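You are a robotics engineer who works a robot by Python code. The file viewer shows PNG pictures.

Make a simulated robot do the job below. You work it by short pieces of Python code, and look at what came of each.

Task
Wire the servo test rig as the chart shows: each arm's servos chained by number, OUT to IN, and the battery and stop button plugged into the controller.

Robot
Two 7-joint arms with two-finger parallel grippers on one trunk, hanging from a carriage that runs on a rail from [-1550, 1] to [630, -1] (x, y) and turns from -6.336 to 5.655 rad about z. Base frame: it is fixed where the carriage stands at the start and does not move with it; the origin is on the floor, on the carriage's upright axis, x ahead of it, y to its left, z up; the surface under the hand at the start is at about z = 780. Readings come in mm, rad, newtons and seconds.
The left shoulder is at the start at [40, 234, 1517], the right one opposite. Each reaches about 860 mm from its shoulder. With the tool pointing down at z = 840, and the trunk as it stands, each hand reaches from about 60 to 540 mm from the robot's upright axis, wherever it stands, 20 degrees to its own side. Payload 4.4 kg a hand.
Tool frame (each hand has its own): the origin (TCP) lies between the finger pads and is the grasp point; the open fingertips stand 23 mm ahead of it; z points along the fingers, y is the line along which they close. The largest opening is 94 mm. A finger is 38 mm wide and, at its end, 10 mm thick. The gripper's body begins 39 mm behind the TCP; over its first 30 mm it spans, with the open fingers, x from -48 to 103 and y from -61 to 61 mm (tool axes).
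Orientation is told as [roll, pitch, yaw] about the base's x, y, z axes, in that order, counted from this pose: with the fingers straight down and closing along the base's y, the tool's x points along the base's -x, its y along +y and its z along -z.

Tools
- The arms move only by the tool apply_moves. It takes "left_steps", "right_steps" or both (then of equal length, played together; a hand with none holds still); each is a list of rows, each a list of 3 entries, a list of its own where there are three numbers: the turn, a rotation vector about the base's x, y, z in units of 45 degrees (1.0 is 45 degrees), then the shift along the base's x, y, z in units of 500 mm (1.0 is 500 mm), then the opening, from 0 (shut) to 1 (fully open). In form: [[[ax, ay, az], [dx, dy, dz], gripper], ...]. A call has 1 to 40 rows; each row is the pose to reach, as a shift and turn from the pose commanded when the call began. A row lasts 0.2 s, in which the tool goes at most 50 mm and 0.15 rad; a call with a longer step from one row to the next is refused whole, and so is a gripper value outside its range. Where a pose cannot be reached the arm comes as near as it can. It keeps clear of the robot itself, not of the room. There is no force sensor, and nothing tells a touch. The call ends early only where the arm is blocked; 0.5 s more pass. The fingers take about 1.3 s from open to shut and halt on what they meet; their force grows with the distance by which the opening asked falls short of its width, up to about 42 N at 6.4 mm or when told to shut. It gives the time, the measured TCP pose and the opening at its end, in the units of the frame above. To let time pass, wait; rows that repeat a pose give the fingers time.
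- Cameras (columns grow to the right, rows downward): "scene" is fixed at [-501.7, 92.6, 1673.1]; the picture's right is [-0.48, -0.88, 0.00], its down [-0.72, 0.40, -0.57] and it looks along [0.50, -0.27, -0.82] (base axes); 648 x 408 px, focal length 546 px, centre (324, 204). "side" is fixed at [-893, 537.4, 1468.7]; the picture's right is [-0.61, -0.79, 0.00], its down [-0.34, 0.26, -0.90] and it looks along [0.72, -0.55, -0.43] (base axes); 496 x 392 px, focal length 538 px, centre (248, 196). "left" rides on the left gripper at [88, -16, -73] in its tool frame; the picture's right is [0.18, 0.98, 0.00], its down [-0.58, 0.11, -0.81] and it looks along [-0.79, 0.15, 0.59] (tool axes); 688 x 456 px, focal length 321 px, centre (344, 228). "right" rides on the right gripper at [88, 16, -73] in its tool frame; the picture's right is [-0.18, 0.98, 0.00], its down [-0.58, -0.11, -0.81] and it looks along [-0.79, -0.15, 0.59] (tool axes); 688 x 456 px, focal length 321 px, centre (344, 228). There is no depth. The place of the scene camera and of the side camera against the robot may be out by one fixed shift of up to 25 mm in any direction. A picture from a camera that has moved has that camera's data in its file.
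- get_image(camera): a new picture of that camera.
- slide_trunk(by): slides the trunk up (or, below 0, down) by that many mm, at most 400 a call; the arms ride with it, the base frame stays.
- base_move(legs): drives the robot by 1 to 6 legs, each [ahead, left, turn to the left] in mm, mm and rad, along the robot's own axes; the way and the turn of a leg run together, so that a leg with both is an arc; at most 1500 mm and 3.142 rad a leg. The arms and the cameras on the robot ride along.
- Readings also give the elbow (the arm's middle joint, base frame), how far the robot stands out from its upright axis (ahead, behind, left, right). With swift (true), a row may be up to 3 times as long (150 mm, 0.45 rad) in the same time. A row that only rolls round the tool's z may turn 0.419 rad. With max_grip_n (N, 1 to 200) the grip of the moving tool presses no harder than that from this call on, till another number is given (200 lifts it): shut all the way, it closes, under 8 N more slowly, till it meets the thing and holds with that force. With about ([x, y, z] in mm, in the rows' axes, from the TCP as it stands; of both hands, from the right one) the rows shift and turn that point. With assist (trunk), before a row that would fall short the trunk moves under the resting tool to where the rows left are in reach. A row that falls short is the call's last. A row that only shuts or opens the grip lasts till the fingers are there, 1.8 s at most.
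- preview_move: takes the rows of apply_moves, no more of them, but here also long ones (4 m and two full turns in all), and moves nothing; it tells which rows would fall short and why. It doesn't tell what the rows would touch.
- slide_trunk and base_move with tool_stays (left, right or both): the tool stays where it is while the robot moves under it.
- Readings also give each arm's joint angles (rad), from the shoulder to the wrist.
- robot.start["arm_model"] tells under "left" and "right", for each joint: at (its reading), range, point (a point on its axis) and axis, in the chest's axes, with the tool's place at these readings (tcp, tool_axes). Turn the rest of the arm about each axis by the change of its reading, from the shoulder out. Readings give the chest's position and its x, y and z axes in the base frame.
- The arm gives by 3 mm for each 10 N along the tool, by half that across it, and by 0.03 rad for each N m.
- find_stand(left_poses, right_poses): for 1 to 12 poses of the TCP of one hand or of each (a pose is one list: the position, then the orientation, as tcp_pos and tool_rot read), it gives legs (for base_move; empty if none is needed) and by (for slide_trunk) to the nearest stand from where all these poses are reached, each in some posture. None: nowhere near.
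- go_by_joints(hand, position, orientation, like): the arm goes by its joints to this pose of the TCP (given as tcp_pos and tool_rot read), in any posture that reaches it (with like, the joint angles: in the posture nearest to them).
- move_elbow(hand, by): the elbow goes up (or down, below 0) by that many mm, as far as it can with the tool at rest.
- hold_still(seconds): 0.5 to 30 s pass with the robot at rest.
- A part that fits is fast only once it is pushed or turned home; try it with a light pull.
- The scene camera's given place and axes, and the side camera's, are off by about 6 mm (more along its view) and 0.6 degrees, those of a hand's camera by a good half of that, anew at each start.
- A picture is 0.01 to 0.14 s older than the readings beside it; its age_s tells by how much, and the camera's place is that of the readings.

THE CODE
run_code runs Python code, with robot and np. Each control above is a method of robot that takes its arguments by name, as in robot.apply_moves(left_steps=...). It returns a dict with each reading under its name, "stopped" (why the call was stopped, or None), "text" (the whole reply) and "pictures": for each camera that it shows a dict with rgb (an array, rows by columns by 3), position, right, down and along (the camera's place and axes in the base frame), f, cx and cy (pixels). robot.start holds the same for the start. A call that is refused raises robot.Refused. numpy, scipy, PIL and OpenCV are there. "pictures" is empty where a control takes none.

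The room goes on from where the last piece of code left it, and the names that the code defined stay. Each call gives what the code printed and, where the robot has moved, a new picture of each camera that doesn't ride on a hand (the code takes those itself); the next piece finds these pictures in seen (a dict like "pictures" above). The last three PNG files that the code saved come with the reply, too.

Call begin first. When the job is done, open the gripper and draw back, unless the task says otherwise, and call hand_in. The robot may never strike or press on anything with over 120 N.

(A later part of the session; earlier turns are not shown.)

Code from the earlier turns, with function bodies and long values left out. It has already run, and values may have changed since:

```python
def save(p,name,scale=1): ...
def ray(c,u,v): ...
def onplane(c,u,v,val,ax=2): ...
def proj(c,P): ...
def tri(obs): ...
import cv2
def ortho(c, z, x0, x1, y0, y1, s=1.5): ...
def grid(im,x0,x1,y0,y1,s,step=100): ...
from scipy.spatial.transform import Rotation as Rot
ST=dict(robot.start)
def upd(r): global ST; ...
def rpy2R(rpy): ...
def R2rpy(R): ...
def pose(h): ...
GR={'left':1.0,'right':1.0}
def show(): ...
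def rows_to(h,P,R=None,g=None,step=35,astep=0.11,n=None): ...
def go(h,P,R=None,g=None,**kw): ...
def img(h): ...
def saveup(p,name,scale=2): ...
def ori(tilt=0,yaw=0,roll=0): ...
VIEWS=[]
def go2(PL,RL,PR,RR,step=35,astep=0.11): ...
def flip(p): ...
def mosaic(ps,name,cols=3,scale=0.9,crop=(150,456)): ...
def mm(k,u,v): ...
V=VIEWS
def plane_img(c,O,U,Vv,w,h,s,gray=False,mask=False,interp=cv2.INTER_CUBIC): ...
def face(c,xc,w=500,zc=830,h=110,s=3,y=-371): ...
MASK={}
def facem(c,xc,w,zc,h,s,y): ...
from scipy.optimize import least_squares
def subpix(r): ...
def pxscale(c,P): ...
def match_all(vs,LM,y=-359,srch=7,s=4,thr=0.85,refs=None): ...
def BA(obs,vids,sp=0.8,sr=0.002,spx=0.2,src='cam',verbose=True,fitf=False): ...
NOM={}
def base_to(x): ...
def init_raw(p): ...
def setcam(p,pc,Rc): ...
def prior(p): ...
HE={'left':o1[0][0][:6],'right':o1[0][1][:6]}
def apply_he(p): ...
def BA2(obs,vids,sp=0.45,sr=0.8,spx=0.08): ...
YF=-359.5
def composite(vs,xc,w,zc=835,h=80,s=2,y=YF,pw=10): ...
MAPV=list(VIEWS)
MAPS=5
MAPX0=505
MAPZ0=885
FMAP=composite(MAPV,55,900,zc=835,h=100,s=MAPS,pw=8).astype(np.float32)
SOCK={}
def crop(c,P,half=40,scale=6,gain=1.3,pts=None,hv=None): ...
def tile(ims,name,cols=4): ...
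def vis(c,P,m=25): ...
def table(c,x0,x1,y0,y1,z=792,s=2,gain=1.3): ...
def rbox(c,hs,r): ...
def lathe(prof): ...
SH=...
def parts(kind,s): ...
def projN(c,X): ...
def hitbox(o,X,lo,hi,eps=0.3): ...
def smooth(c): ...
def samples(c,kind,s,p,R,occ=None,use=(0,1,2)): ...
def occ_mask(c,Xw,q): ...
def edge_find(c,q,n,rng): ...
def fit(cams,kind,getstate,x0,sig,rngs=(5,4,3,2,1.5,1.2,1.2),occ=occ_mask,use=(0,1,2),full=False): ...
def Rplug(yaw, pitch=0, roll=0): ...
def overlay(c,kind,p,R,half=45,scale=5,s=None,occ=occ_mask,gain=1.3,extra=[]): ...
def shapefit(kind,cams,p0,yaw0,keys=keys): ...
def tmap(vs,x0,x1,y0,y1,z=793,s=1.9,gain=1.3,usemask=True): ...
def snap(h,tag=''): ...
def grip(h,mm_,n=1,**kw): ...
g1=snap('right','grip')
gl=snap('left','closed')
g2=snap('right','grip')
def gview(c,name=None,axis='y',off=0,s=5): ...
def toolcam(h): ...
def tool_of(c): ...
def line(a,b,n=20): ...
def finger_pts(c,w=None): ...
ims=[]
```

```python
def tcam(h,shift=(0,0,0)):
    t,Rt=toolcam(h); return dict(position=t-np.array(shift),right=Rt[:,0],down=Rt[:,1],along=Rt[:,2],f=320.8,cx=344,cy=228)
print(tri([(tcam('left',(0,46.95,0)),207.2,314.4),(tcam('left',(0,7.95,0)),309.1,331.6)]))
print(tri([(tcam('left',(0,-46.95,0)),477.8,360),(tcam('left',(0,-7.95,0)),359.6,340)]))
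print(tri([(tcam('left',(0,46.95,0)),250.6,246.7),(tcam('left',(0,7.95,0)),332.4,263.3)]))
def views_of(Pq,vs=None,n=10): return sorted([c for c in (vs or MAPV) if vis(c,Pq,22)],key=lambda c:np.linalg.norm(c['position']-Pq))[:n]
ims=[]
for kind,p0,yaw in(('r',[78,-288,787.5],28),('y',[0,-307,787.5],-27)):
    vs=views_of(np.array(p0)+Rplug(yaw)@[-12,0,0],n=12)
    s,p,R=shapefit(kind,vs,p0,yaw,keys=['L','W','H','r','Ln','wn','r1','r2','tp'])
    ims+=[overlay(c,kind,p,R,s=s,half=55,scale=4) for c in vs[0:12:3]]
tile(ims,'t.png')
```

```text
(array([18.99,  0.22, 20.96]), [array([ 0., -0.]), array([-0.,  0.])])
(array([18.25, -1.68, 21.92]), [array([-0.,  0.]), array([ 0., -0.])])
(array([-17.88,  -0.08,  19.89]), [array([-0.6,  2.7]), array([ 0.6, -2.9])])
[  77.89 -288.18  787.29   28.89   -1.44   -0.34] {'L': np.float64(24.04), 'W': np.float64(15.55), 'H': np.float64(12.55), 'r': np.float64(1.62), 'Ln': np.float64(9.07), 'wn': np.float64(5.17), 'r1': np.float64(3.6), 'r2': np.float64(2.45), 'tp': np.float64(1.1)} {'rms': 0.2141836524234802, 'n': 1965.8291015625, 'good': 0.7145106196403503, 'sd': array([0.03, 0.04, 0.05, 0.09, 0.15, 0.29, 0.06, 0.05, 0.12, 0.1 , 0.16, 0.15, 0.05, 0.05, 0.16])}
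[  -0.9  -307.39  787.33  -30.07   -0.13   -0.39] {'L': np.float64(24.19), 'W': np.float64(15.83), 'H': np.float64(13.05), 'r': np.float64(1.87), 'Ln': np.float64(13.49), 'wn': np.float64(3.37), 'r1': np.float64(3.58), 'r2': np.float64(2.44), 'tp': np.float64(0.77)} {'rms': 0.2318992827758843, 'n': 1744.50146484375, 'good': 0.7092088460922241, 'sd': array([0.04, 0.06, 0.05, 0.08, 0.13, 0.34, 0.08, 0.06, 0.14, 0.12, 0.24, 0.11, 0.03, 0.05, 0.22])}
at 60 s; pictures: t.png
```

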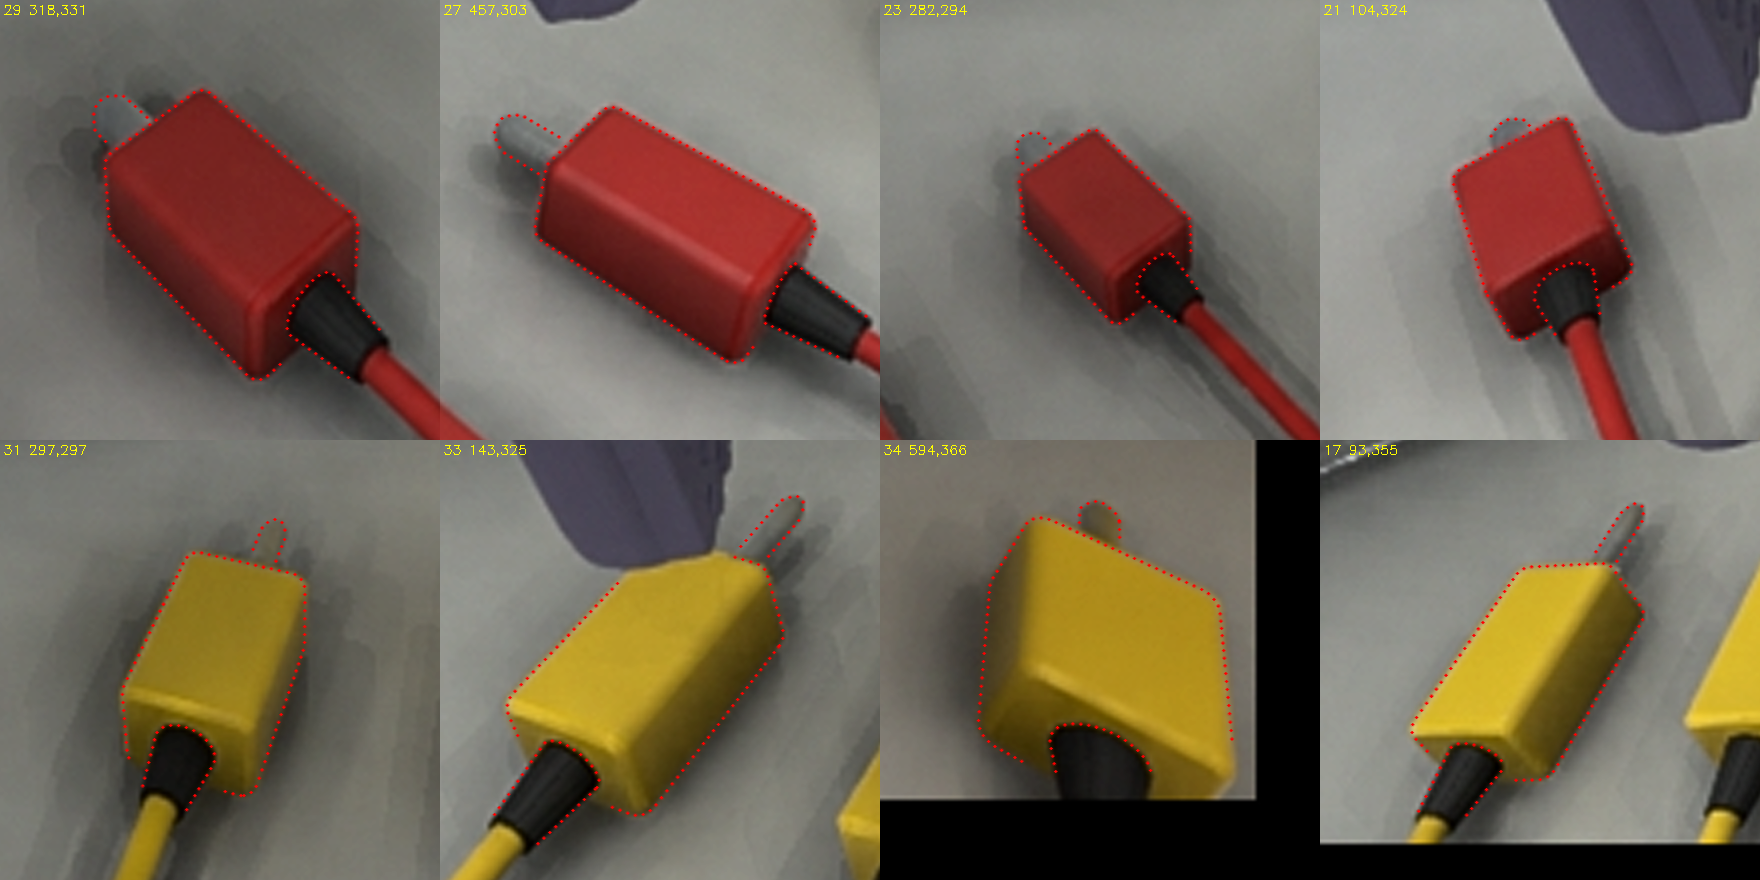

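```python
SH['r'].update(L=24,W=15.7,H=12.7,r=1.6,Ln=9.1,wn=5.3,hn=5.3,r1=3.6,r2=2.42,tp=1.1)
SH['y'].update(L=24.1,W=15.85,H=12.9,r=1.7,Ln=13.6,wn=3.4,hn=3.4,r1=3.6,r2=2.42,tp=0.77)
ZP=787.3
# dense face landmarks
FACES=[(SOCK[k][0]-15,27,866) for k in('3I','4I','1I','2I','6I','5I','8I','7I')]+[(157,32,864),(39.2,67,863),(-78.7,27,850)]
def mappatch(x,z,w,h):
    return cv2.getRectSubPix(FMAP,(int(w*MAPS),int(h*MAPS)),((MAPX0-x)*MAPS-0.5,(MAPZ0-z)*MAPS-0.5))
DL=[]
for xc,hw,zt in FACES:
    for z,hh in((821.2,12),(839.3,12),(855,17)):
        if z+hh/2>zt: continue
        for x in np.arange(xc-hw+6,xc+hw-5.9,6):
            if z<830 and any(abs(x-e)<18 for e in(358.8,-310.6)): continue
            t=mappatch(x,z,12,hh); gx=cv2.Sobel(t,cv2.CV_32F,1,0)[6:-6,6:-6]; gy=cv2.Sobel(t,cv2.CV_32F,0,1)[6:-6,6:-6]
            ev=np.linalg.eigvalsh([[np.mean(gx*gx),np.mean(gx*gy)],[np.mean(gx*gy),np.mean(gy*gy)]])
            if ev[0]>120 and ev[0]/ev[1]>0.15: DL.append((x,z,hh,t))
print(len(DL))
FY={'left':-0.7,'right':-0.7}
def finger_boxes(h,w,m=0.0):
    o=[]
    for s in(1,-1):
        for (y0,y1,z0,z1,xx) in((-0.2,10.8,-25,22.5,19),(0,14,-25,8,19.5),(0,16,-40,-22,21)):
            a,b=sorted([s*(w/2+y0-m),s*(w/2+y1+m)]); o.append(([-xx-m,a+FY[h],z0-m],[xx+m,b+FY[h],z1+m]))
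    return o
BODYP={'left':[(135,0),(1290,0),(1200,160),(1210,230),(1125,428),(258,350),(190,170),(230,150)],'right':[(95,0),(1250,0),(1215,140),(1145,320),(252,402),(155,185)]}
def gmask(h,w):
    m=np.ones((456,688),np.uint8); cv2.fillPoly(m,[np.round(np.array(BODYP[h])/2).astype(np.int32)],0); tc=tcam(h)
    for lo,hi in finger_boxes(h,w,0.8):
        pts=np.array([[a,b,c] for a in(lo[0],hi[0]) for b in(lo[1],hi[1]) for c in(lo[2],hi[2])]); cv2.fillConvexPoly(m,cv2.convexHull(np.round(projN(tc,pts)).astype(np.int32)),0)
    m[:2]=0;m[-2:]=0;m[:,:2]=0;m[:,-2:]=0
    return m
PLUGGED={}
def localize(c,verbose=False):
    c['mask']=gmask(c['h'],c['w']); g=c['rgb'].astype(np.float32).mean(2); cg=dict(c)
    p0,Rc0=c['position'].copy(),c['Rc'].copy(); X=[];U=[];Wt=[]; sr=2.4
    for x,z,hh,t in DL:
        P=np.array([x,YF,z])
        if (P-p0)@c['along']<30: continue
        if z<830 and any(abs(x-SOCK[k][0])<25 for k in PLUGGED): continue
        q=proj(c,P)
        if not(8<q[0]<680 and 8<q[1]<448) or c['mask'][int(q[1]),int(q[0])]==0: continue
        sc=pxscale(c,P)
        if sc<0.55: continue
        a=(np.arange(int(round((12+2*sr)*5)))+0.5)/5-(6+sr); b=(np.arange(int(round((hh+2*sr)*5)))+0.5)/5-(hh/2+sr); A,B=np.meshgrid(a,b)
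        uv=(projN(c,np.c_[(x-A).ravel(),np.full(A.size,YF),(z-B).ravel()])-0.5).astype(np.float32); u=uv[:,0].reshape(A.shape); v=uv[:,1].reshape(A.shape)
        if cv2.remap(c['mask'],u,v,cv2.INTER_NEAREST)[8:-8,8:-8].min()==0: continue
        r=subpix(cv2.matchTemplate(cv2.remap(g,u,v,cv2.INTER_CUBIC),t,cv2.TM_CCOEFF_NORMED))
        if r is None or r[2]<0.9: continue
        X.append(P); U.append(proj(c,[x-(r[0]/5-sr),YF,z-(r[1]/5-sr)]))
    c['nl']=len(X)
    if len(X)<2: c['sd']=np.full(3,0.45); return c
    X=np.array(X);U=np.array(U)
    def res(x):
        Rc=Rot.from_rotvec(x[3:]/1000).as_matrix()@Rc0; q=(X-p0-x[:3])@Rc; e=(q[:,:2]/q[:,2:]*c['f']+[344,228]-U).ravel()/0.12
        return np.r_[np.sign(e)*np.sqrt(2*np.log1p(e**2/2)),x[:3]/0.5,x[3:]/1.0]
    def res0(x):
        Rc=Rot.from_rotvec(x[3:]/1000).as_matrix()@Rc0; q=(X-p0-x[:3])@Rc; e=(q[:,:2]/q[:,2:]*c['f']+[344,228]-U).ravel()/0.12
        return np.r_[e,x[:3]/0.5,x[3:]/1.0]
    s=least_squares(res0,np.zeros(6),loss='soft_l1'); s=least_squares(res,s.x)
    setcam(c,p0+s.x[:3],Rot.from_rotvec(s.x[3:]/1000).as_matrix()@Rc0)
    c['sd']=np.sqrt(np.diag(np.linalg.inv(s.jac.T@s.jac)))[:3]; c['corr']=s.x; c['lrms']=np.sqrt(np.mean(res0(s.x)[:-6]**2))*0.12
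    if verbose: print('loc',c['h'],len(X),'rms %.2f'%c['lrms'],s.x,c['sd'])
    return c
def look(h,tag='',verbose=False): return localize(snap(h,tag),verbose)
def occ_own(c,Xw,q):
    qi=np.clip(q.astype(int),0,[687,455]); return c.get('mask',MASK[c['h']])[qi[:,1],qi[:,0]]==0
def fit_table(cams,kind,x0,sig=(6,6,8),rngs=(8,6,4,3,2,1.5,1.2)):
    x,q=fit(cams,kind,lambda x:(SH[kind],np.array([x[0],x[1],ZP]),Rplug(x[2])),x0,sig,rngs=rngs,occ=occ_own)
    return x,q
PL={}
for nm,kind,g in(('c1a','w',(459,-328,-13)),('c1b','w',(422,-318,-13)),('c2a','w',(370,-295,-14)),('c2b','w',(332.3,-285.9,-14.5)),('c3a','w',(247,-333,-4)),('c3b','w',(208,-327,-4)),('ra','r',(119,-262,29)),('rb','r',(78,-288,29)),('ya','y',(-1,-307,-30)),('yb','y',(-37,-287,-30)),('c7a','w',(-250,-334,-2)),('c7b','w',(-291,-328,-4)),('c8a','w',(-352,-320,-25)),('c8b','w',(-386,-305,-27))):
    vs=views_of(np.array([g[0],g[1],ZP])+Rplug(g[2])@[-12,0,0],n=4)
    x,q=fit_table(vs,kind,g); PL[nm]=(kind,x); print(nm,x,len(vs),'rms %.2f good %.2f'%(q['rms'],q['good']))
TILT=5; FWD=23.9; DZ=18.8
def grasp_pose(h,x,dz=0):
    R=ori(TILT,x[2]); f=Rplug(x[2])[:,0]
    return np.array([x[0],x[1],ZP])-f*FWD+[0,0,DZ+dz]-R[:,1]*FY[h],R
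go('left',[210,-220,880],ori(0),g=0.6)
go('right',[-20,-230,930],ori(30,70))
P,R=grasp_pose('left',PL['c3a'][1],45); go('left',P+[0,10,0],R); show()
c=look('left',verbose=True); x,q=fit_table([c],'w',PL['c3a'][1]); print(x,q)
tile([overlay(c,'w',np.r_[x[:2],ZP],Rplug(x[2]),half=90,scale=4,occ=occ_own)],'t.png',1)
```

```text
149
c1a [ 460.84 -329.93  -15.32] 4 rms 0.25 good 0.66
c1b [ 422.39 -319.31  -15.42] 4 rms 0.24 good 0.63
c2a [ 370.87 -295.74  -14.42] 4 rms 0.30 good 0.68
c2b [ 332.23 -285.82  -14.36] 4 rms 0.34 good 0.70
c3a [ 248.67 -333.04   -8.56] 4 rms 0.30 good 0.65
c3b [ 209.08 -327.09   -8.76] 4 rms 0.31 good 0.56
ra [ 119.14 -260.14   26.72] 4 rms 0.35 good 0.63
rb [  77.96 -288.23   29.73] 4 rms 0.43 good 0.57
ya [  -0.82 -307.38  -30.  ] 4 rms 0.26 good 0.58
yb [ -35.87 -287.91  -28.64] 4 rms 0.24 good 0.67
c7a [-251.66 -334.91   -2.57] 4 rms 0.29 good 0.72
c7b [-291.11 -329.33   -8.81] 4 rms 0.32 good 0.69
c8a [-352.76 -321.82  -22.97] 4 rms 0.30 good 0.68
c8b [-387.2  -307.23  -28.69] 4 rms 0.31 good 0.67
left [254.6, -298.3, 850.5] [0.0, -0.078, -1.716] w 56.2 q [-0.129, 0.276, -0.475, 1.461, 0.168, -1.145, 0.298] el [373.9, -16.6, 1153.1]
right [-19.9, -228.0, 931.6] [0.002, -0.529, -0.35] w 93.8 q [-0.19, 0.475, -0.827, 1.82, 0.393, -0.848, -0.436] el [-336.0, -0.5, 1176.7]
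t 66.3 base [49.4, -1.1, -1.559] out [348.0, 94.0, 399.0, 465.0] chest [51.9, 1.1, 1516.5]
loc left 21 rms 0.06 [ 0.21 -0.53  0.16 -0.6   0.46 -0.03] [0.07 0.07 0.13]
[ 248.81 -333.08   -8.28] {'rms': 0.22857215390969582, 'n': 138.35169982910156, 'good': 0.6552769541740417, 'sd': array([0.09, 0.11, 0.29])}
at 66 s; pictures: scene, side, t.png
```

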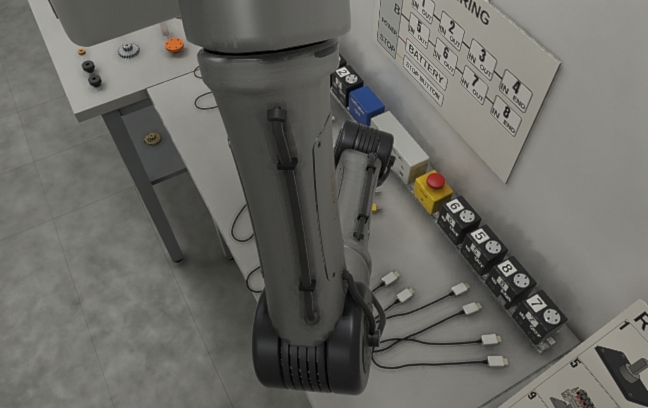

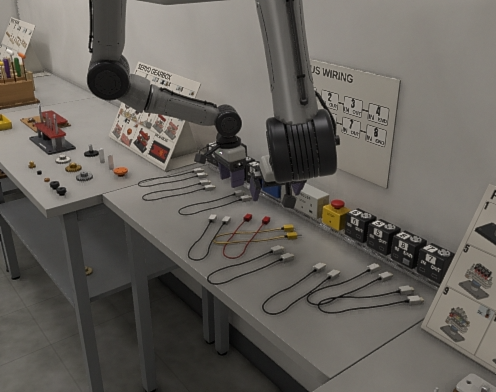

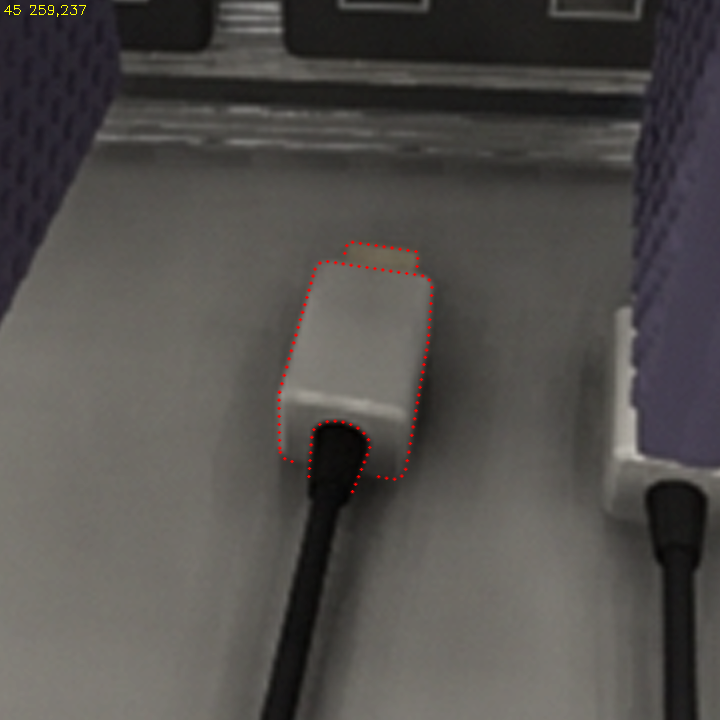

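```python
def rel(h,d,rv=(0,0,0),g=None,step=20,astep=0.08,n=None,hold=0,**kw):
    d=np.asarray(d,float); rv=np.asarray(rv,float)
    if n is None: n=int(max(1,np.ceil(np.linalg.norm(d)/step),np.ceil(np.linalg.norm(rv)/astep)))
    if g is not None: GR[h]=float(g)
    rows=[[list(rv*(i/n)/(np.pi/4)),list(d*(i/n)/500),GR[h]] for i in list(range(1,n+1))+[n]*hold]
    return upd(robot.apply_moves(**{h+'_steps':rows},**kw))
def err(c,P,R):
    p,r=tool_of(c); return np.asarray(P)-p, Rot.from_matrix(R@r.T).as_rotvec()
def servo(h,P,R,c=None,tol=0.35,atol=0.006,maxit=4,v=True,**kw):
    c=c or look(h)
    for it in range(maxit+1):
        d,rv=err(c,P,R)
        if v: print('  err',d,rv*1000,'nl',c['nl'])
        if (abs(d).max()<tol and abs(rv).max()<atol) or it==maxit: break
        r=rel(h,d,rv,**kw); c=look(h)
        if r['stopped']: break
    return c
PL['c3a']=('w',x)
grip('left',28)
P,R=grasp_pose('left',x,18); c=servo('left',P,R)
x2,q=fit_table([c],'w',x,rngs=(3,2,1.5,1.2)); print(x2,q)
P,R=grasp_pose('left',x,1.5); c=servo('left',P,R,c=c,maxit=1,step=10)
x2,q=fit_table([c],'w',x,rngs=(3,2,1.5,1.2)); print(x2,q)
go('right',[130,-275,850],ori(30,85)); show()
o=look('right',verbose=True)
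save(np.hstack([np.clip(c['rgb']*1.3,0,255).astype(np.uint8),o['rgb']]),'a.png',1.3)
tile([overlay(c,'w',np.r_[x[:2],ZP],Rplug(x[2]),half=70,scale=5,occ=occ_own),crop(o,np.r_[x[:2],ZP]+[0,15,5],70,5)],'t.png',2)
```

```text
err [ -0.7  -10.91 -26.76] [-0.22 -2.73  2.52] nl 23
  err [-0.25  0.33  0.54] [ 0.64 -3.63  3.  ] nl 10
  err [-0.08 -0.48 -0.15] [-1.21  5.57 -3.09] nl 10
  err [ 0.11  0.27 -0.05] [-0.95  5.15 -2.19] nl 10
[ 248.66 -333.13   -8.83] {'rms': 0.23199379947841114, 'n': 119.77963256835938, 'good': 0.49587148427963257, 'sd': array([0.08, 0.1 , 0.26])}
  err [  0.11   0.27 -16.55] [-0.95  5.15 -2.19] nl 10
  err [ 0.22  0.11 -1.26] [-1.97 -5.43  2.48] nl 9
[ 248.6  -333.1    -8.77] {'rms': 0.23980625026099636, 'n': 114.3583984375, 'good': 0.46961700916290283, 'sd': array([0.08, 0.11, 0.26])}
left [253.0, -309.1, 808.1] [-0.005, -0.085, -1.717] w 28.2 q [-0.061, 0.229, -0.485, 1.244, 0.176, -1.005, 0.264] el [356.4, -40.0, 1146.9]
right [129.3, -277.5, 849.6] [0.002, -0.524, -0.089] w 93.8 q [0.12, 0.084, -1.026, 1.169, 0.534, -0.735, -0.735] el [-186.4, -104.9, 1146.9]
t 71.5 base [49.4, -1.1, -1.559] out [358.0, 94.0, 381.0, 321.0] chest [52.0, 0.9, 1516.2]
loc right 8 rms 0.09 [-1.61  0.74 -0.35  0.25 -0.31  0.95] [0.05 0.2  0.13]
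at 71 s; pictures: scene, side, a.png, t.png
```

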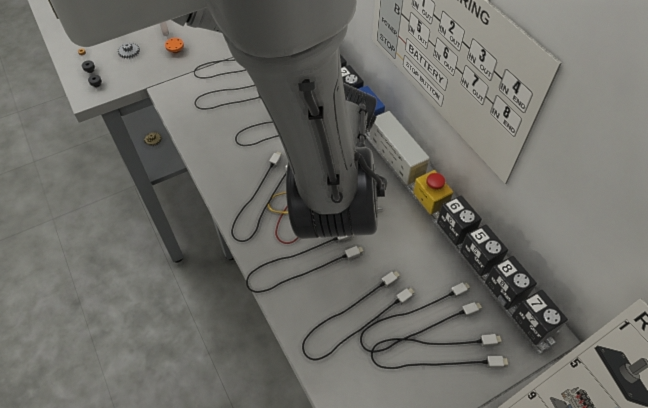

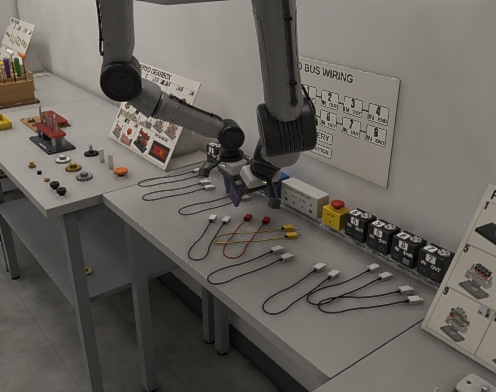

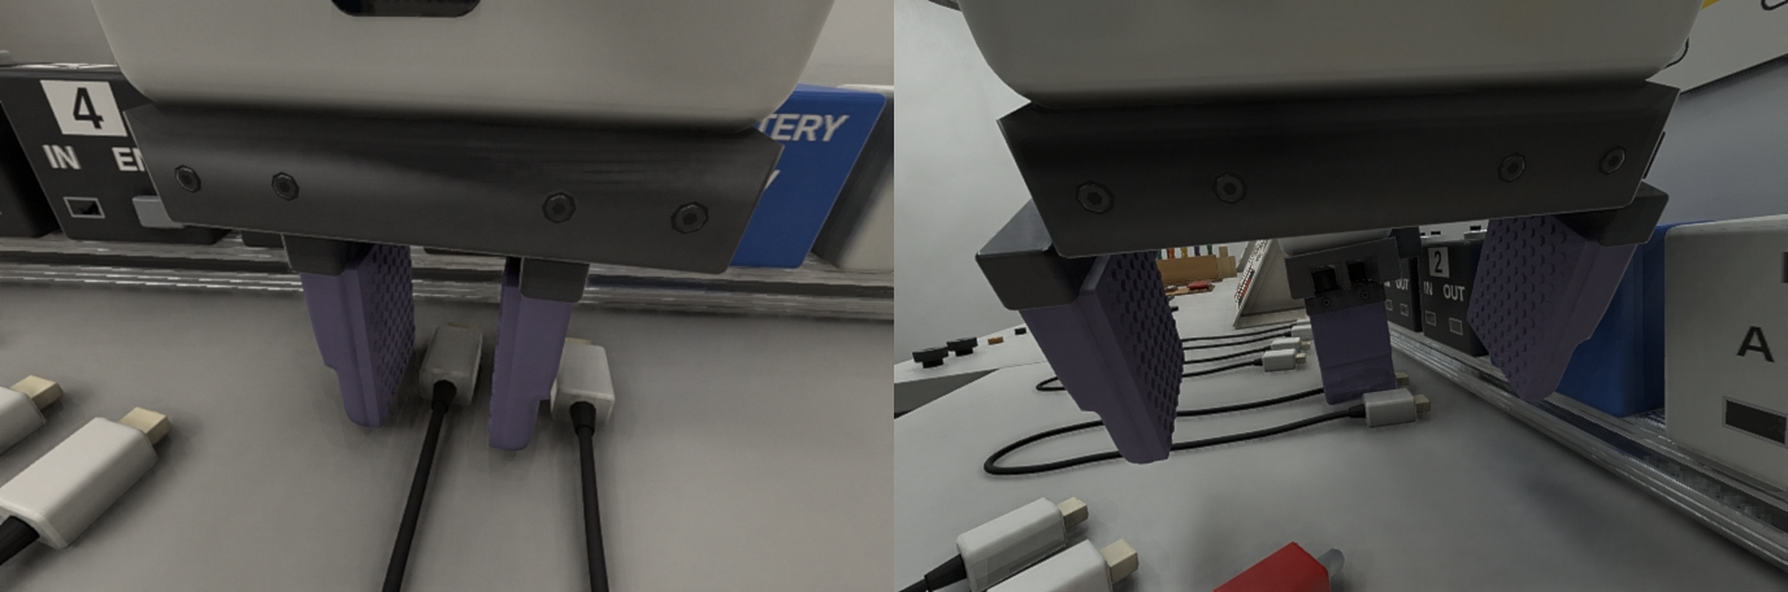

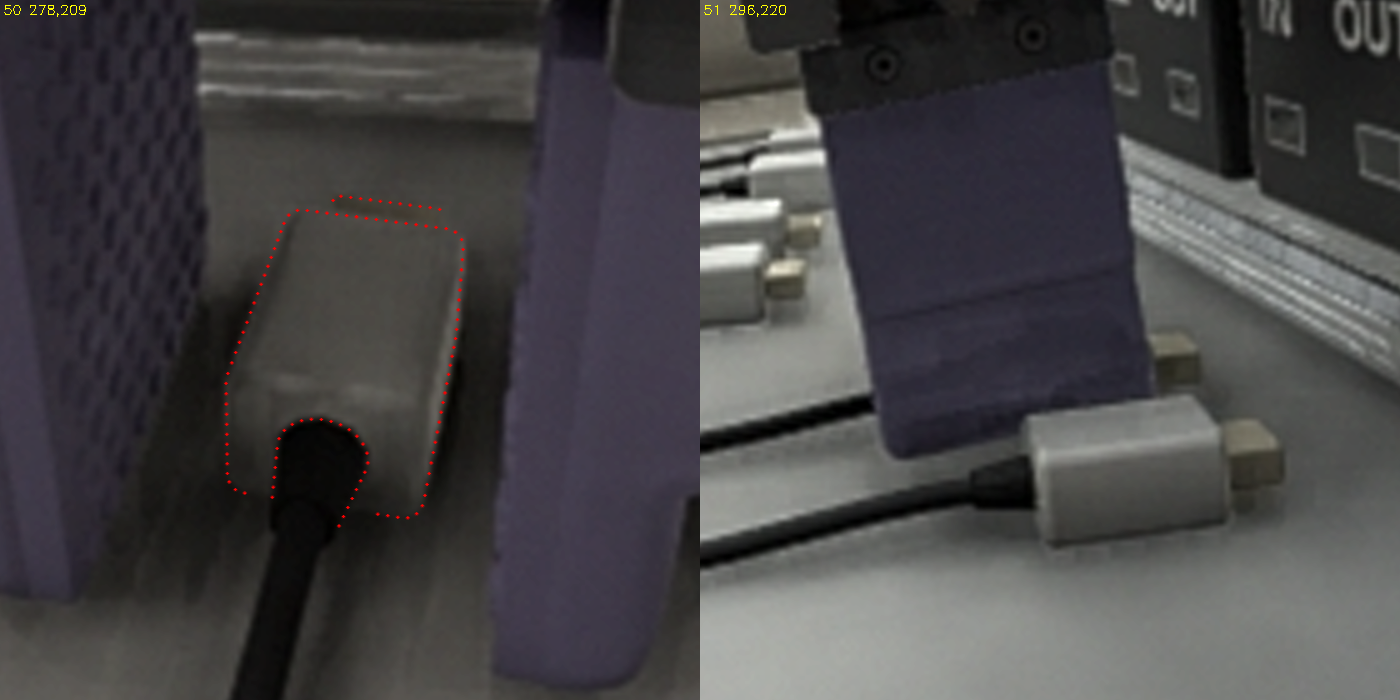

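```python
P,R=grasp_pose('left',x,0); d,rv=err(c,P,R); rel('left',d); c=look('left'); print(err(c,P,R),c['nl'])
def inhand(c,p,Rp):
    P,R=tool_of(c); return R.T@(p-P),R.T@Rp
IH0=inhand(c,np.r_[x[:2],ZP],Rplug(x[2])); print(IH0[0],Rot.from_matrix((ori(TILT).T@Rplug(0)).T@IH0[1]).as_euler('xyz',degrees=True))
grip('left',0); print(ST['left_grip_width']); c1=look('left'); print(err(c1,P,R))
go('left',[270,-285,855],ori(TILT),step=15); show()
c2=look('left',verbose=True); o=look('right',verbose=True)
def held(c,IH):
    P,R=tool_of(c); return P+R@IH[0],R@IH[1]
tile([overlay(c1,'w',*held(c1,IH0),half=60,scale=5,occ=occ_own),overlay(c2,'w',*held(c2,IH0),half=60,scale=5,occ=occ_own),overlay(o,'w',*held(c2,IH0),half=60,scale=5,occ=occ_own)],'t.png',3)
save(np.hstack([np.clip(c2['rgb']*1.3,0,255).astype(np.uint8),o['rgb']]),'a.png',1.3)
```

```text
(array([ 0.95,  0.65, -0.03]), array([-0.  , -0.01,  0.  ])) 9
[-21.42   0.31  20.75] [ 0.33 -0.07  0.14]
14.8
(array([ 0.34, -0.21, -0.07]), array([-0.  , -0.01,  0.  ]))
left [269.1, -286.7, 854.2] [-0.001, -0.088, -1.567] w 14.8 q [-0.19, 0.274, -0.407, 1.506, 0.145, -1.141, 0.398] el [372.6, 5.7, 1155.1]
right [127.6, -277.6, 849.7] [0.002, -0.524, -0.09] w 93.8 q [0.12, 0.086, -1.026, 1.171, 0.534, -0.735, -0.733] el [-188.7, -102.9, 1146.6]
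t 74.3 base [49.4, -1.1, -1.559] out [341.0, 94.0, 398.0, 322.0] chest [52.0, 0.8, 1516.2]
loc left 27 rms 0.07 [-0.44  0.94 -0.42  0.52  0.47 -0.5 ] [0.11 0.08 0.13]
loc right 2 rms 0.29 [ 0.14  0.78 -0.39  0.48 -0.08  0.28] [0.27 0.38 0.17]
at 74 s; pictures: scene, side, t.png, a.png
```

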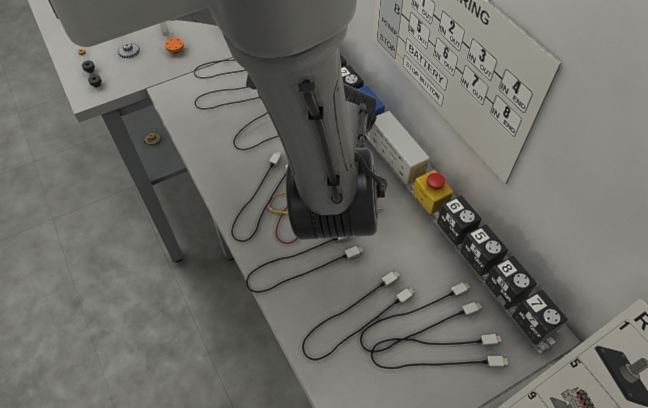

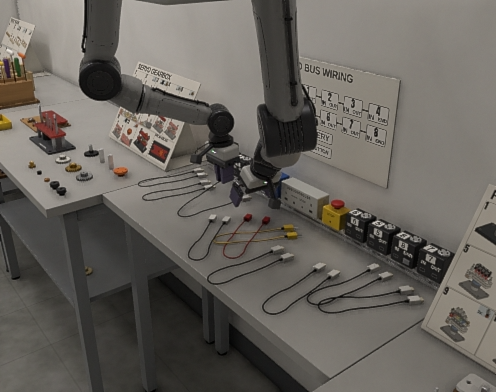

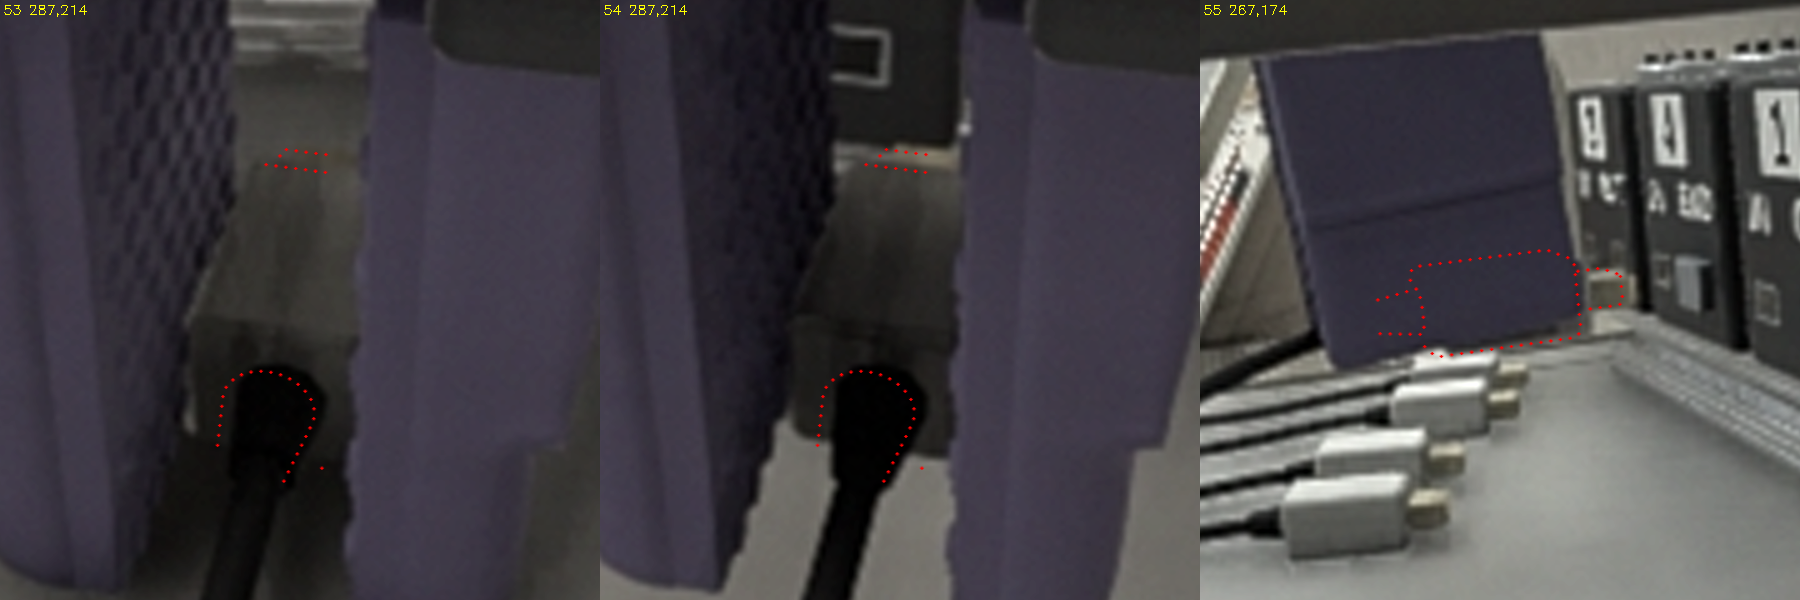

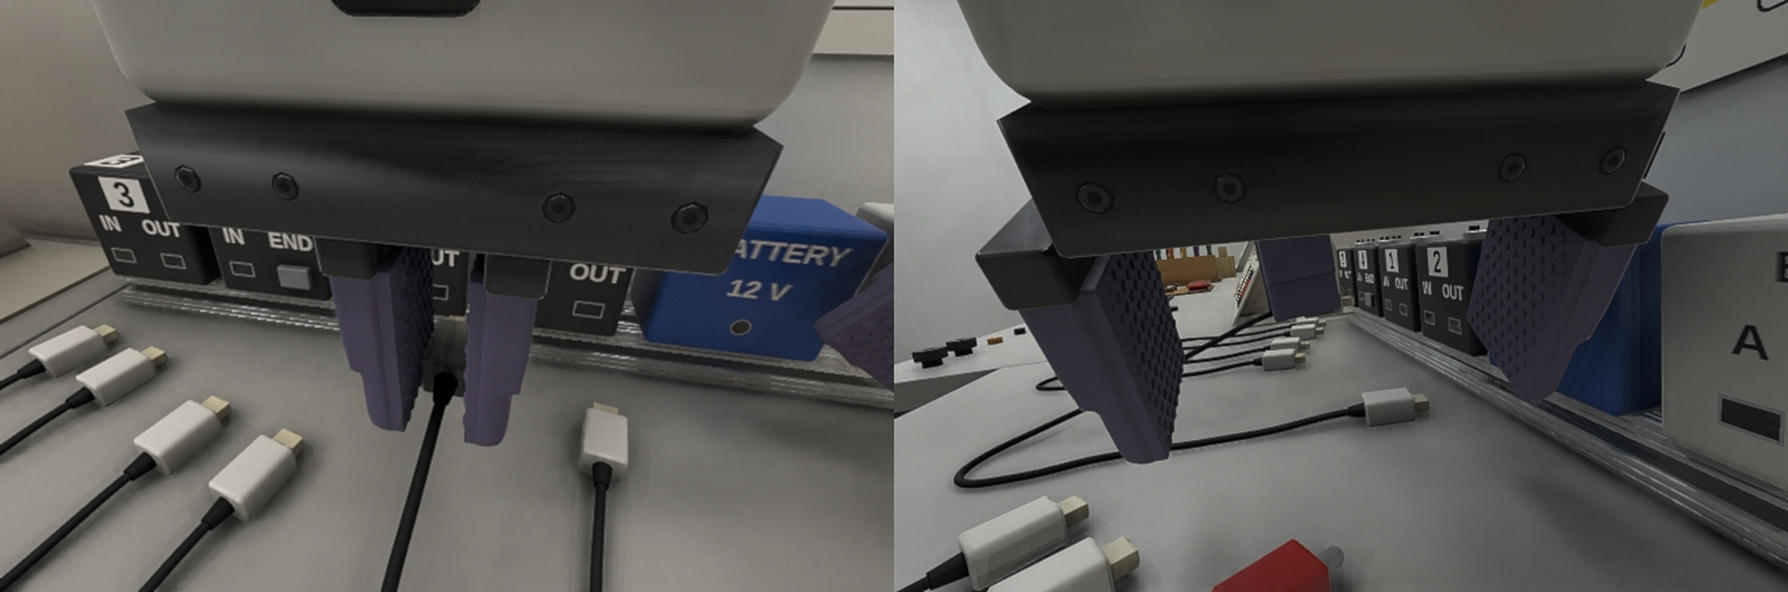

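```python
def gained(c,g):
    d=dict(c); d['sm']=smooth(c)*g; return d
def occ_fing(h,P,R,w,m=0.3):
    def f(c,Xw,q):
        o=R.T@(c['position']-P); X=(Xw-P)@R; bad=np.zeros(len(X),bool)
        for lo,hi in finger_boxes(h,w+1.6,m): bad|=hitbox(o,X,lo,hi,eps=-0.0)
        if c['h']!=h: bad|=occ_own(c,Xw,q)
        return bad
    return f
RIH=ori(TILT).T@Rplug(0)
def fit_hand(c,kind,IH,sig=(1,1,0.3,0.5,0.5,0.5),cams=None,rngs=(4,3,2,1.5,1.2,1.2),use=(0,1,2),gain=3):
    P,R=tool_of(c); cams=cams or [c]
    # x: shift along the plug's own axes, then yaw, pitch, roll (deg)
    def ih(x): return IH[0]+IH[1]@x[:3],IH[1]@Rot.from_euler('xyz',[x[5],-x[4],x[3]],degrees=True).as_matrix()
    def gs(x):
        a,b=ih(x); return SH[kind],P+R@a,R@b
    x,q=fit([gained(k,gain) for k in cams],kind,gs,np.zeros(6),sig,rngs=rngs,occ=occ_fing(c['h'],P,R,c['w']),use=use)
    return ih(x),x,q
# on the table just after closing: height fixed by the table
P1,R1=tool_of(c1); a=IH0[0].copy(); a[1]=FY['left']; pw=P1+R1@a; pw[2]=ZP
Rw=R1@RIH; yw=np.degrees(np.arctan2(Rw[1,0],Rw[0,0]))+90
IH1=inhand(c1,pw,Rplug(yw)); IH1,xx,q=fit_hand(c1,'w',IH1,sig=(1.5,1,0.05,1,0.1,0.1)); print(IH1[0],xx,q)
IH2,xx,q=fit_hand(c2,'w',IH1,sig=(1,1,1,1,2,1)); print(IH2[0],xx,q)
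def ov_hand(c,kind,IH,cam=None,half=50,scale=6,gain=2.5):
    P,R=tool_of(c); return overlay(cam or c,kind,P+R@IH[0],R@IH[1],half=half,scale=scale,occ=occ_fing(c['h'],P,R,c['w']),gain=gain)
def socket_pose(k,IH,gap,dx=0,dz=0,pitch=0):
    # gap: from the body's front face to the rig's face
    R=Rplug(0,pitch)@IH[1].T; return SOCK[k]+[dx,gap,dz]-R@IH[0],R
IH=IH1
P,R=socket_pose('1O',IH,22); c=servo('left',P,R,c=c2,maxit=1)
P,R=socket_pose('1O',IH,11); c=servo('left',P,R,c=c,maxit=4,tol=0.3)
go('right',[175,-270,850],ori(30,65)); o=look('right',verbose=True); show()
pw,Rw=held(c,IH); print(pw+Rw@[8,0,0]-SOCK['1O'])
def sockpts(k,hw=6.2,hh=3.6): return SOCK[k]+np.vstack([line([hw,0,hh],[-hw,0,hh],8),line([hw,0,-hh],[-hw,0,-hh],8),line([hw,0,hh],[hw,0,-hh],5),line([-hw,0,hh],[-hw,0,-hh],5)])
q=samples(o,'w',SH['w'],pw,Rw,occ_fing('left',*tool_of(c),c['w']))[4]
tile([ov_hand(c1,'w',IH1),ov_hand(c,'w',IH1),crop(o,SOCK['1O']+[0,6,0],25,12,1.8,pts=[((255,0,0),q),((0,255,0),sockpts('1O'))])],'t.png',3)
save(np.hstack([np.clip(c['rgb']*1.3,0,255).astype(np.uint8),o['rgb']]),'a.png',1.3)
```

```text
[-22.46  -0.69  20.88] [ 1.05  0.01 -0.   -0.33 -0.    0.  ] {'rms': 0.305464436501838, 'n': 78.43756103515625, 'good': 0.7181055545806885, 'sd': array([0.12, 0.25, 0.05, 0.55, 0.1 , 0.1 ])}
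[-22.65  -0.8   20.98] [ 0.2  -0.11 -0.08 -0.08  0.12 -0.14] {'rms': 0.3257264681587429, 'n': 101.92652893066406, 'good': 0.9156416654586792, 'sd': array([0.6 , 0.22, 0.43, 0.43, 0.42, 0.88])}
  err [ 20.05 -27.62 -13.72] [2.24 3.38 3.04] nl 27
  err [-0.38 -1.02 -0.43] [3.02 3.6  4.31] nl 20
  err [ -0.38 -12.02  -0.43] [3.02 3.6  4.31] nl 20
  err [ 0.64  0.16 -0.1 ] [-1.88 -4.4  -4.37] nl 23
  err [ 0.4  -0.68  0.98] [4.1  3.48 4.08] nl 17
  err [ 0.51  0.6  -0.44] [-7.22 -0.11 -4.44] nl 23
  err [-0.41 -0.39  0.59] [-1.34 -4.13  4.3 ] nl 23
loc right 9 rms 0.10 [-0.71  0.54 -0.97  0.48  0.32  0.29] [0.28 0.31 0.2 ]
left [290.0, -323.7, 839.7] [-0.011, -0.084, -1.569] w 14.8 q [-0.086, 0.274, -0.393, 1.361, 0.216, -1.098, 0.332] el [378.1, -32.0, 1152.4]
right [178.2, -267.1, 851.0] [0.003, -0.522, -0.44] w 93.8 q [-0.012, -0.094, -0.857, 1.107, 0.113, -0.668, -0.349] el [-121.6, -57.8, 1145.8]
t 78.8 base [49.4, -1.2, -1.559] out [372.0, 94.0, 398.0, 298.0] chest [51.9, 0.9, 1516.2]
[ 0.19  3.42 -0.63]
at 79 s; pictures: scene, side, t.png, a.png
```

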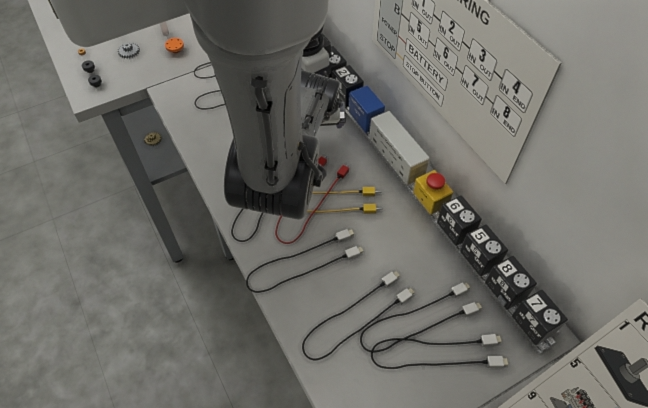

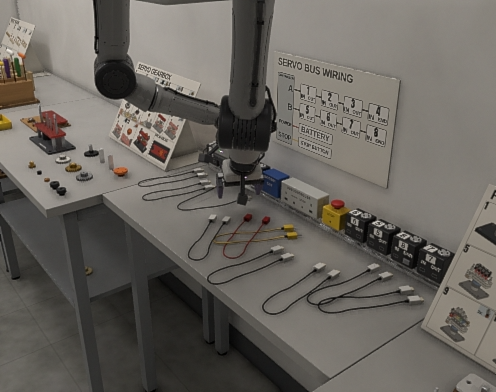

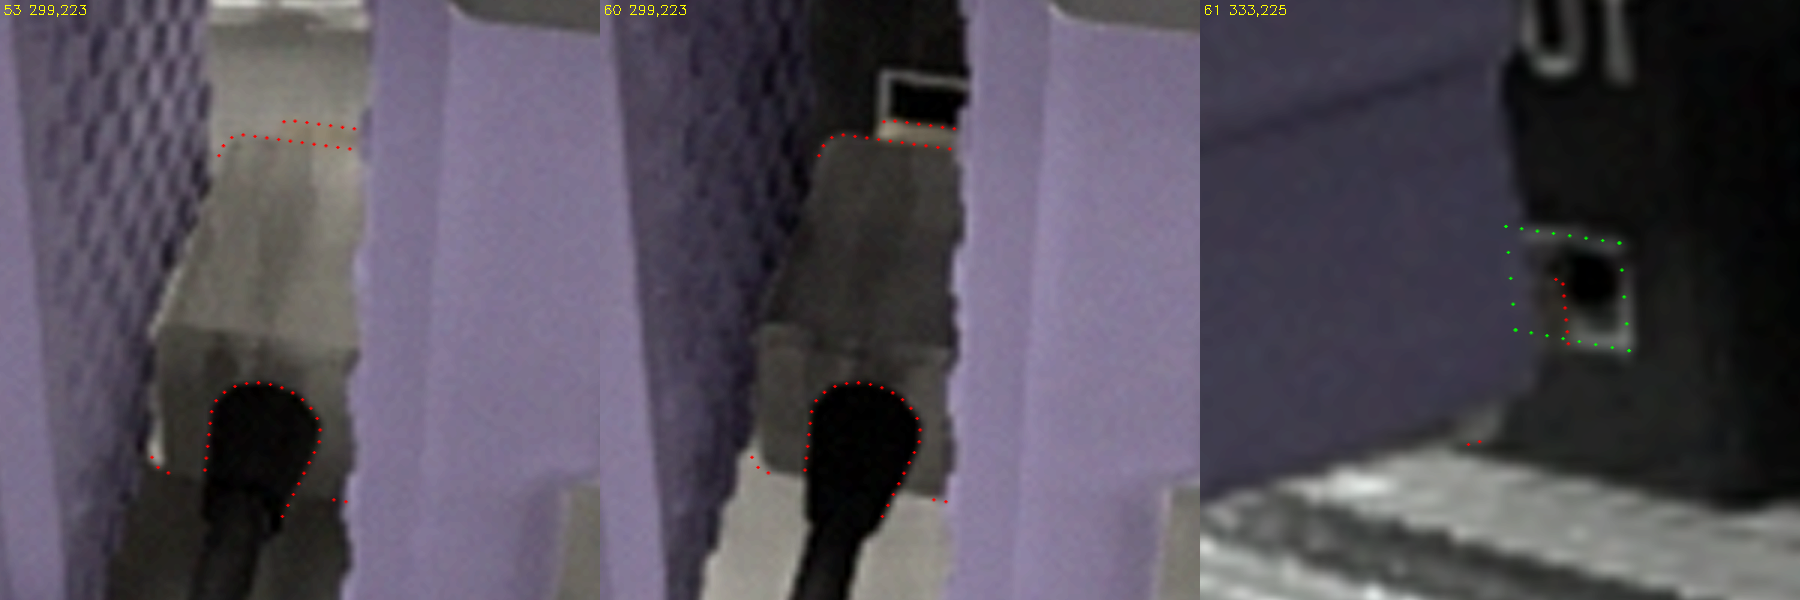

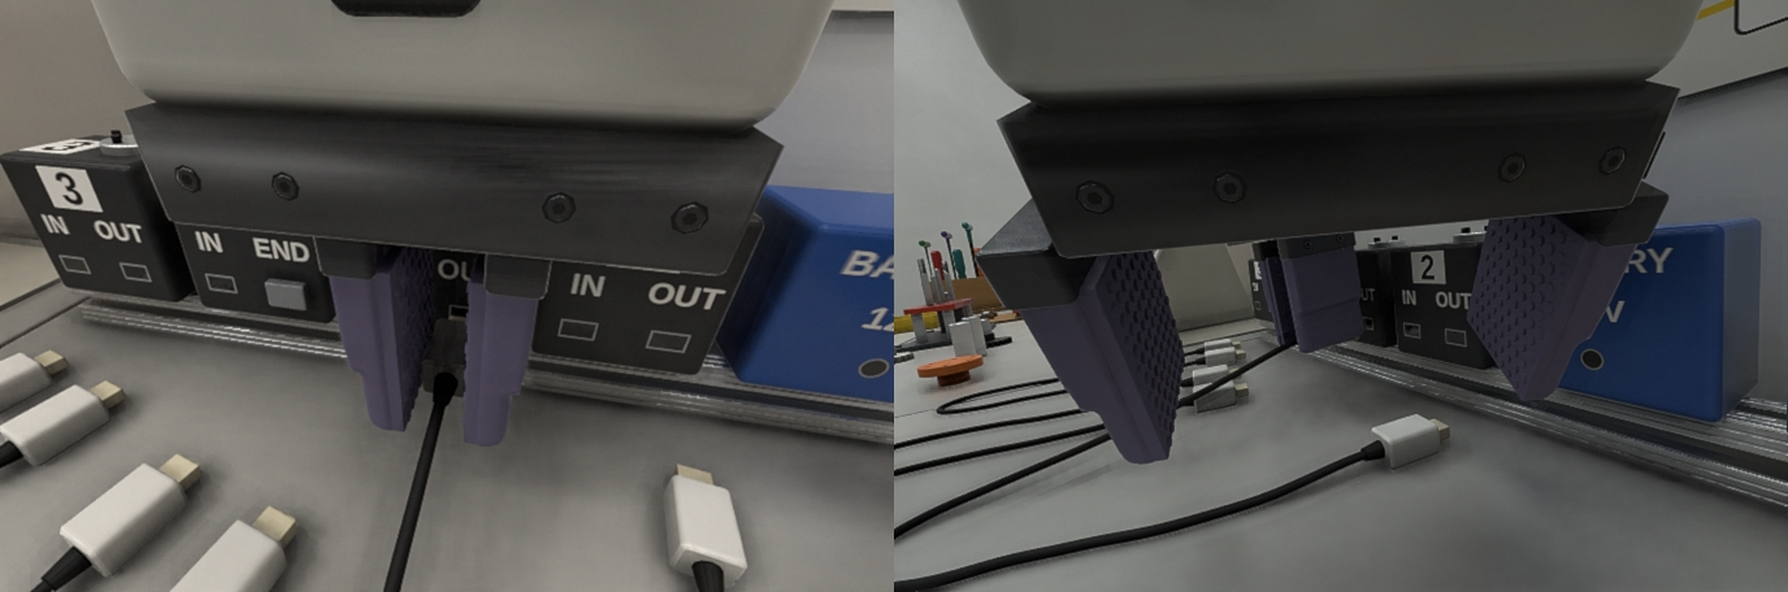

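```python
LN={'w':8,'r':9.3,'y':14}
def tipoff(c,k,kind,IH):
    pw,Rw=held(c,IH); t=pw+Rw@[LN[kind],0,0]-SOCK[k]; t[1]+=LN[kind]
    ang=Rot.from_matrix(Rplug(0).T@Rw).as_rotvec()*1000
    return t,ang   # t: tip's lateral offsets (x,z) and body gap (y)
c=look('left'); t,ang=tipoff(c,'1O','w',IH); print(t,ang)
cmd=t[1]
for st in (2,2,2,2,2):
    free=t[1]>8.3
    d=np.array([-t[0]*0.7,-st,-t[2]*0.7]) if free else np.array([0,-st,0])
    rel('left',d); cmd-=st; c=look('left'); t,ang=tipoff(c,'1O','w',IH); print('cmd %.1f'%cmd,d,t,ang,c['nl'],ST['left_grip_width'])
    if t[1]-cmd>2.5: break
o=look('right'); IHn,xx,q=fit_hand(c,'w',IH,sig=(1,1,1,1,2,1),use=(0,2)); print(xx)
tile([ov_hand(c,'w',IH),crop(o,SOCK['1O']+[0,6,0],25,12,1.8)],'t.png',2)
```

```text
[ 0.13 11.38 -0.58] [-4.47  1.19 -4.32]
cmd 9.4 [-0.09 -2.    0.4 ] [0.87 9.6  0.21] [-4.09  0.76 -4.22] 26 14.8
cmd 7.4 [-0.61 -2.   -0.15] [0.05 7.74 0.05] [-3.83  0.55 -3.98] 23 14.8
cmd 5.4 [ 0 -2  0] [-0.07  6.45  0.05] [-4.07  1.33 -4.36] 29 14.8
cmd 3.4 [ 0 -2  0] [-0.06  6.21  0.06] [-4.4   2.28 -4.72] 29 14.8
[-0.17 -0.02  0.14  0.27 -0.09  0.04]
at 81 s; pictures: scene, side, t.png
```

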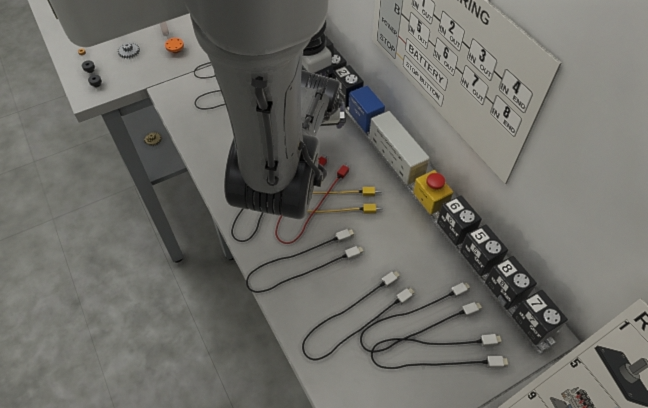

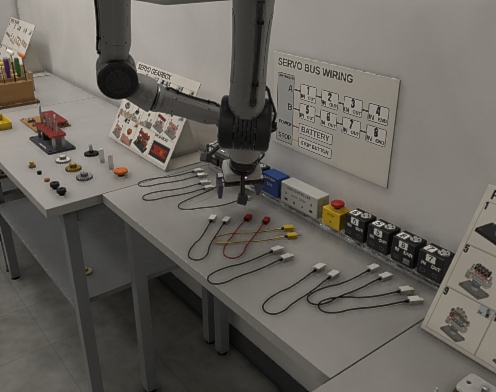

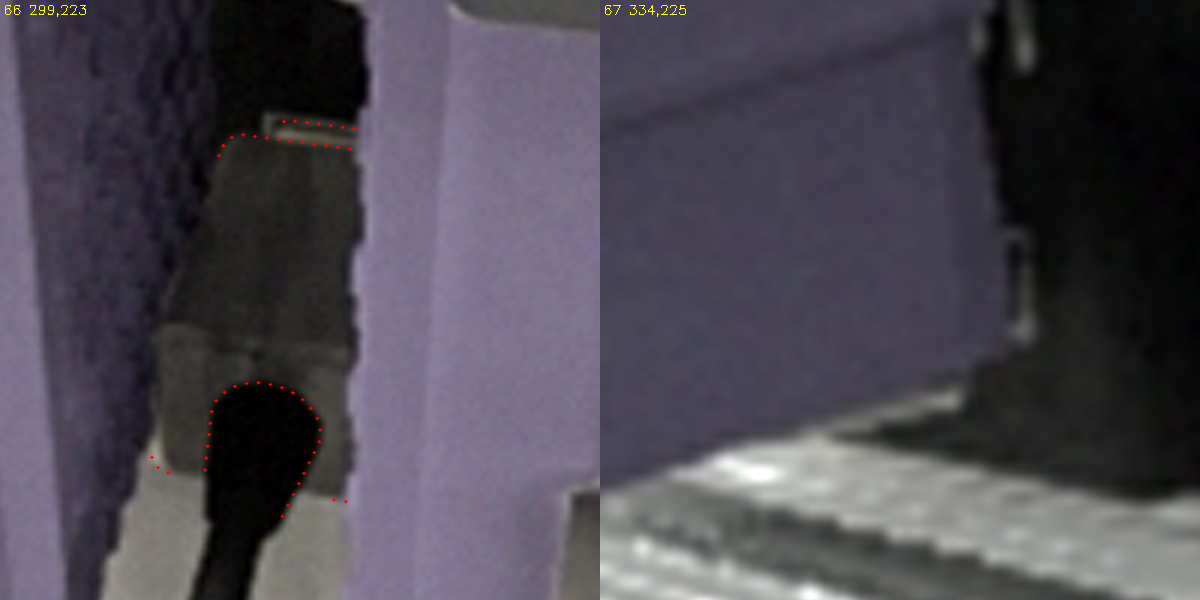

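```python
for i in range(8):
    rel('left',[0,-1.5,0]); cmd-=1.5; c=look('left'); t,ang=tipoff(c,'1O','w',IH); IHn,xx,q=fit_hand(c,'w',IH,sig=(2,0.3,0.5,0.5,2,0.5),use=(0,2))
    print('cmd %.1f'%cmd,t,ang,c['nl'],ST['left_grip_width'],'slip',xx)
    if t[1]-cmd>5.5: break
o=look('right')
tile([ov_hand(c,'w',IH),crop(o,SOCK['1O']+[0,6,0],25,12,1.8)],'t.png',2)
```

```text
cmd 1.9 [0.   5.71 0.05] [-4.64  3.51 -5.19] 29 14.8 slip [-0.07 -0.03  0.02  0.19 -0.12 -0.01]
cmd 0.4 [-0.01  4.45  0.03] [-4.14  5.37 -4.65] 28 14.8 slip [ 0.9  -0.06  0.43 -0.14  2.57  0.07]
cmd -1.1 [0.01 4.   0.04] [-4.29  7.08 -5.  ] 28 14.8 slip [ 0.57 -0.06  0.34 -0.05  1.77  0.05]
cmd -2.6 [0.01 3.85 0.02] [-4.22  7.48 -4.98] 29 14.8 slip [ 0.44 -0.07  0.3  -0.03  1.45  0.04]
at 83 s; pictures: scene, side, t.png
```

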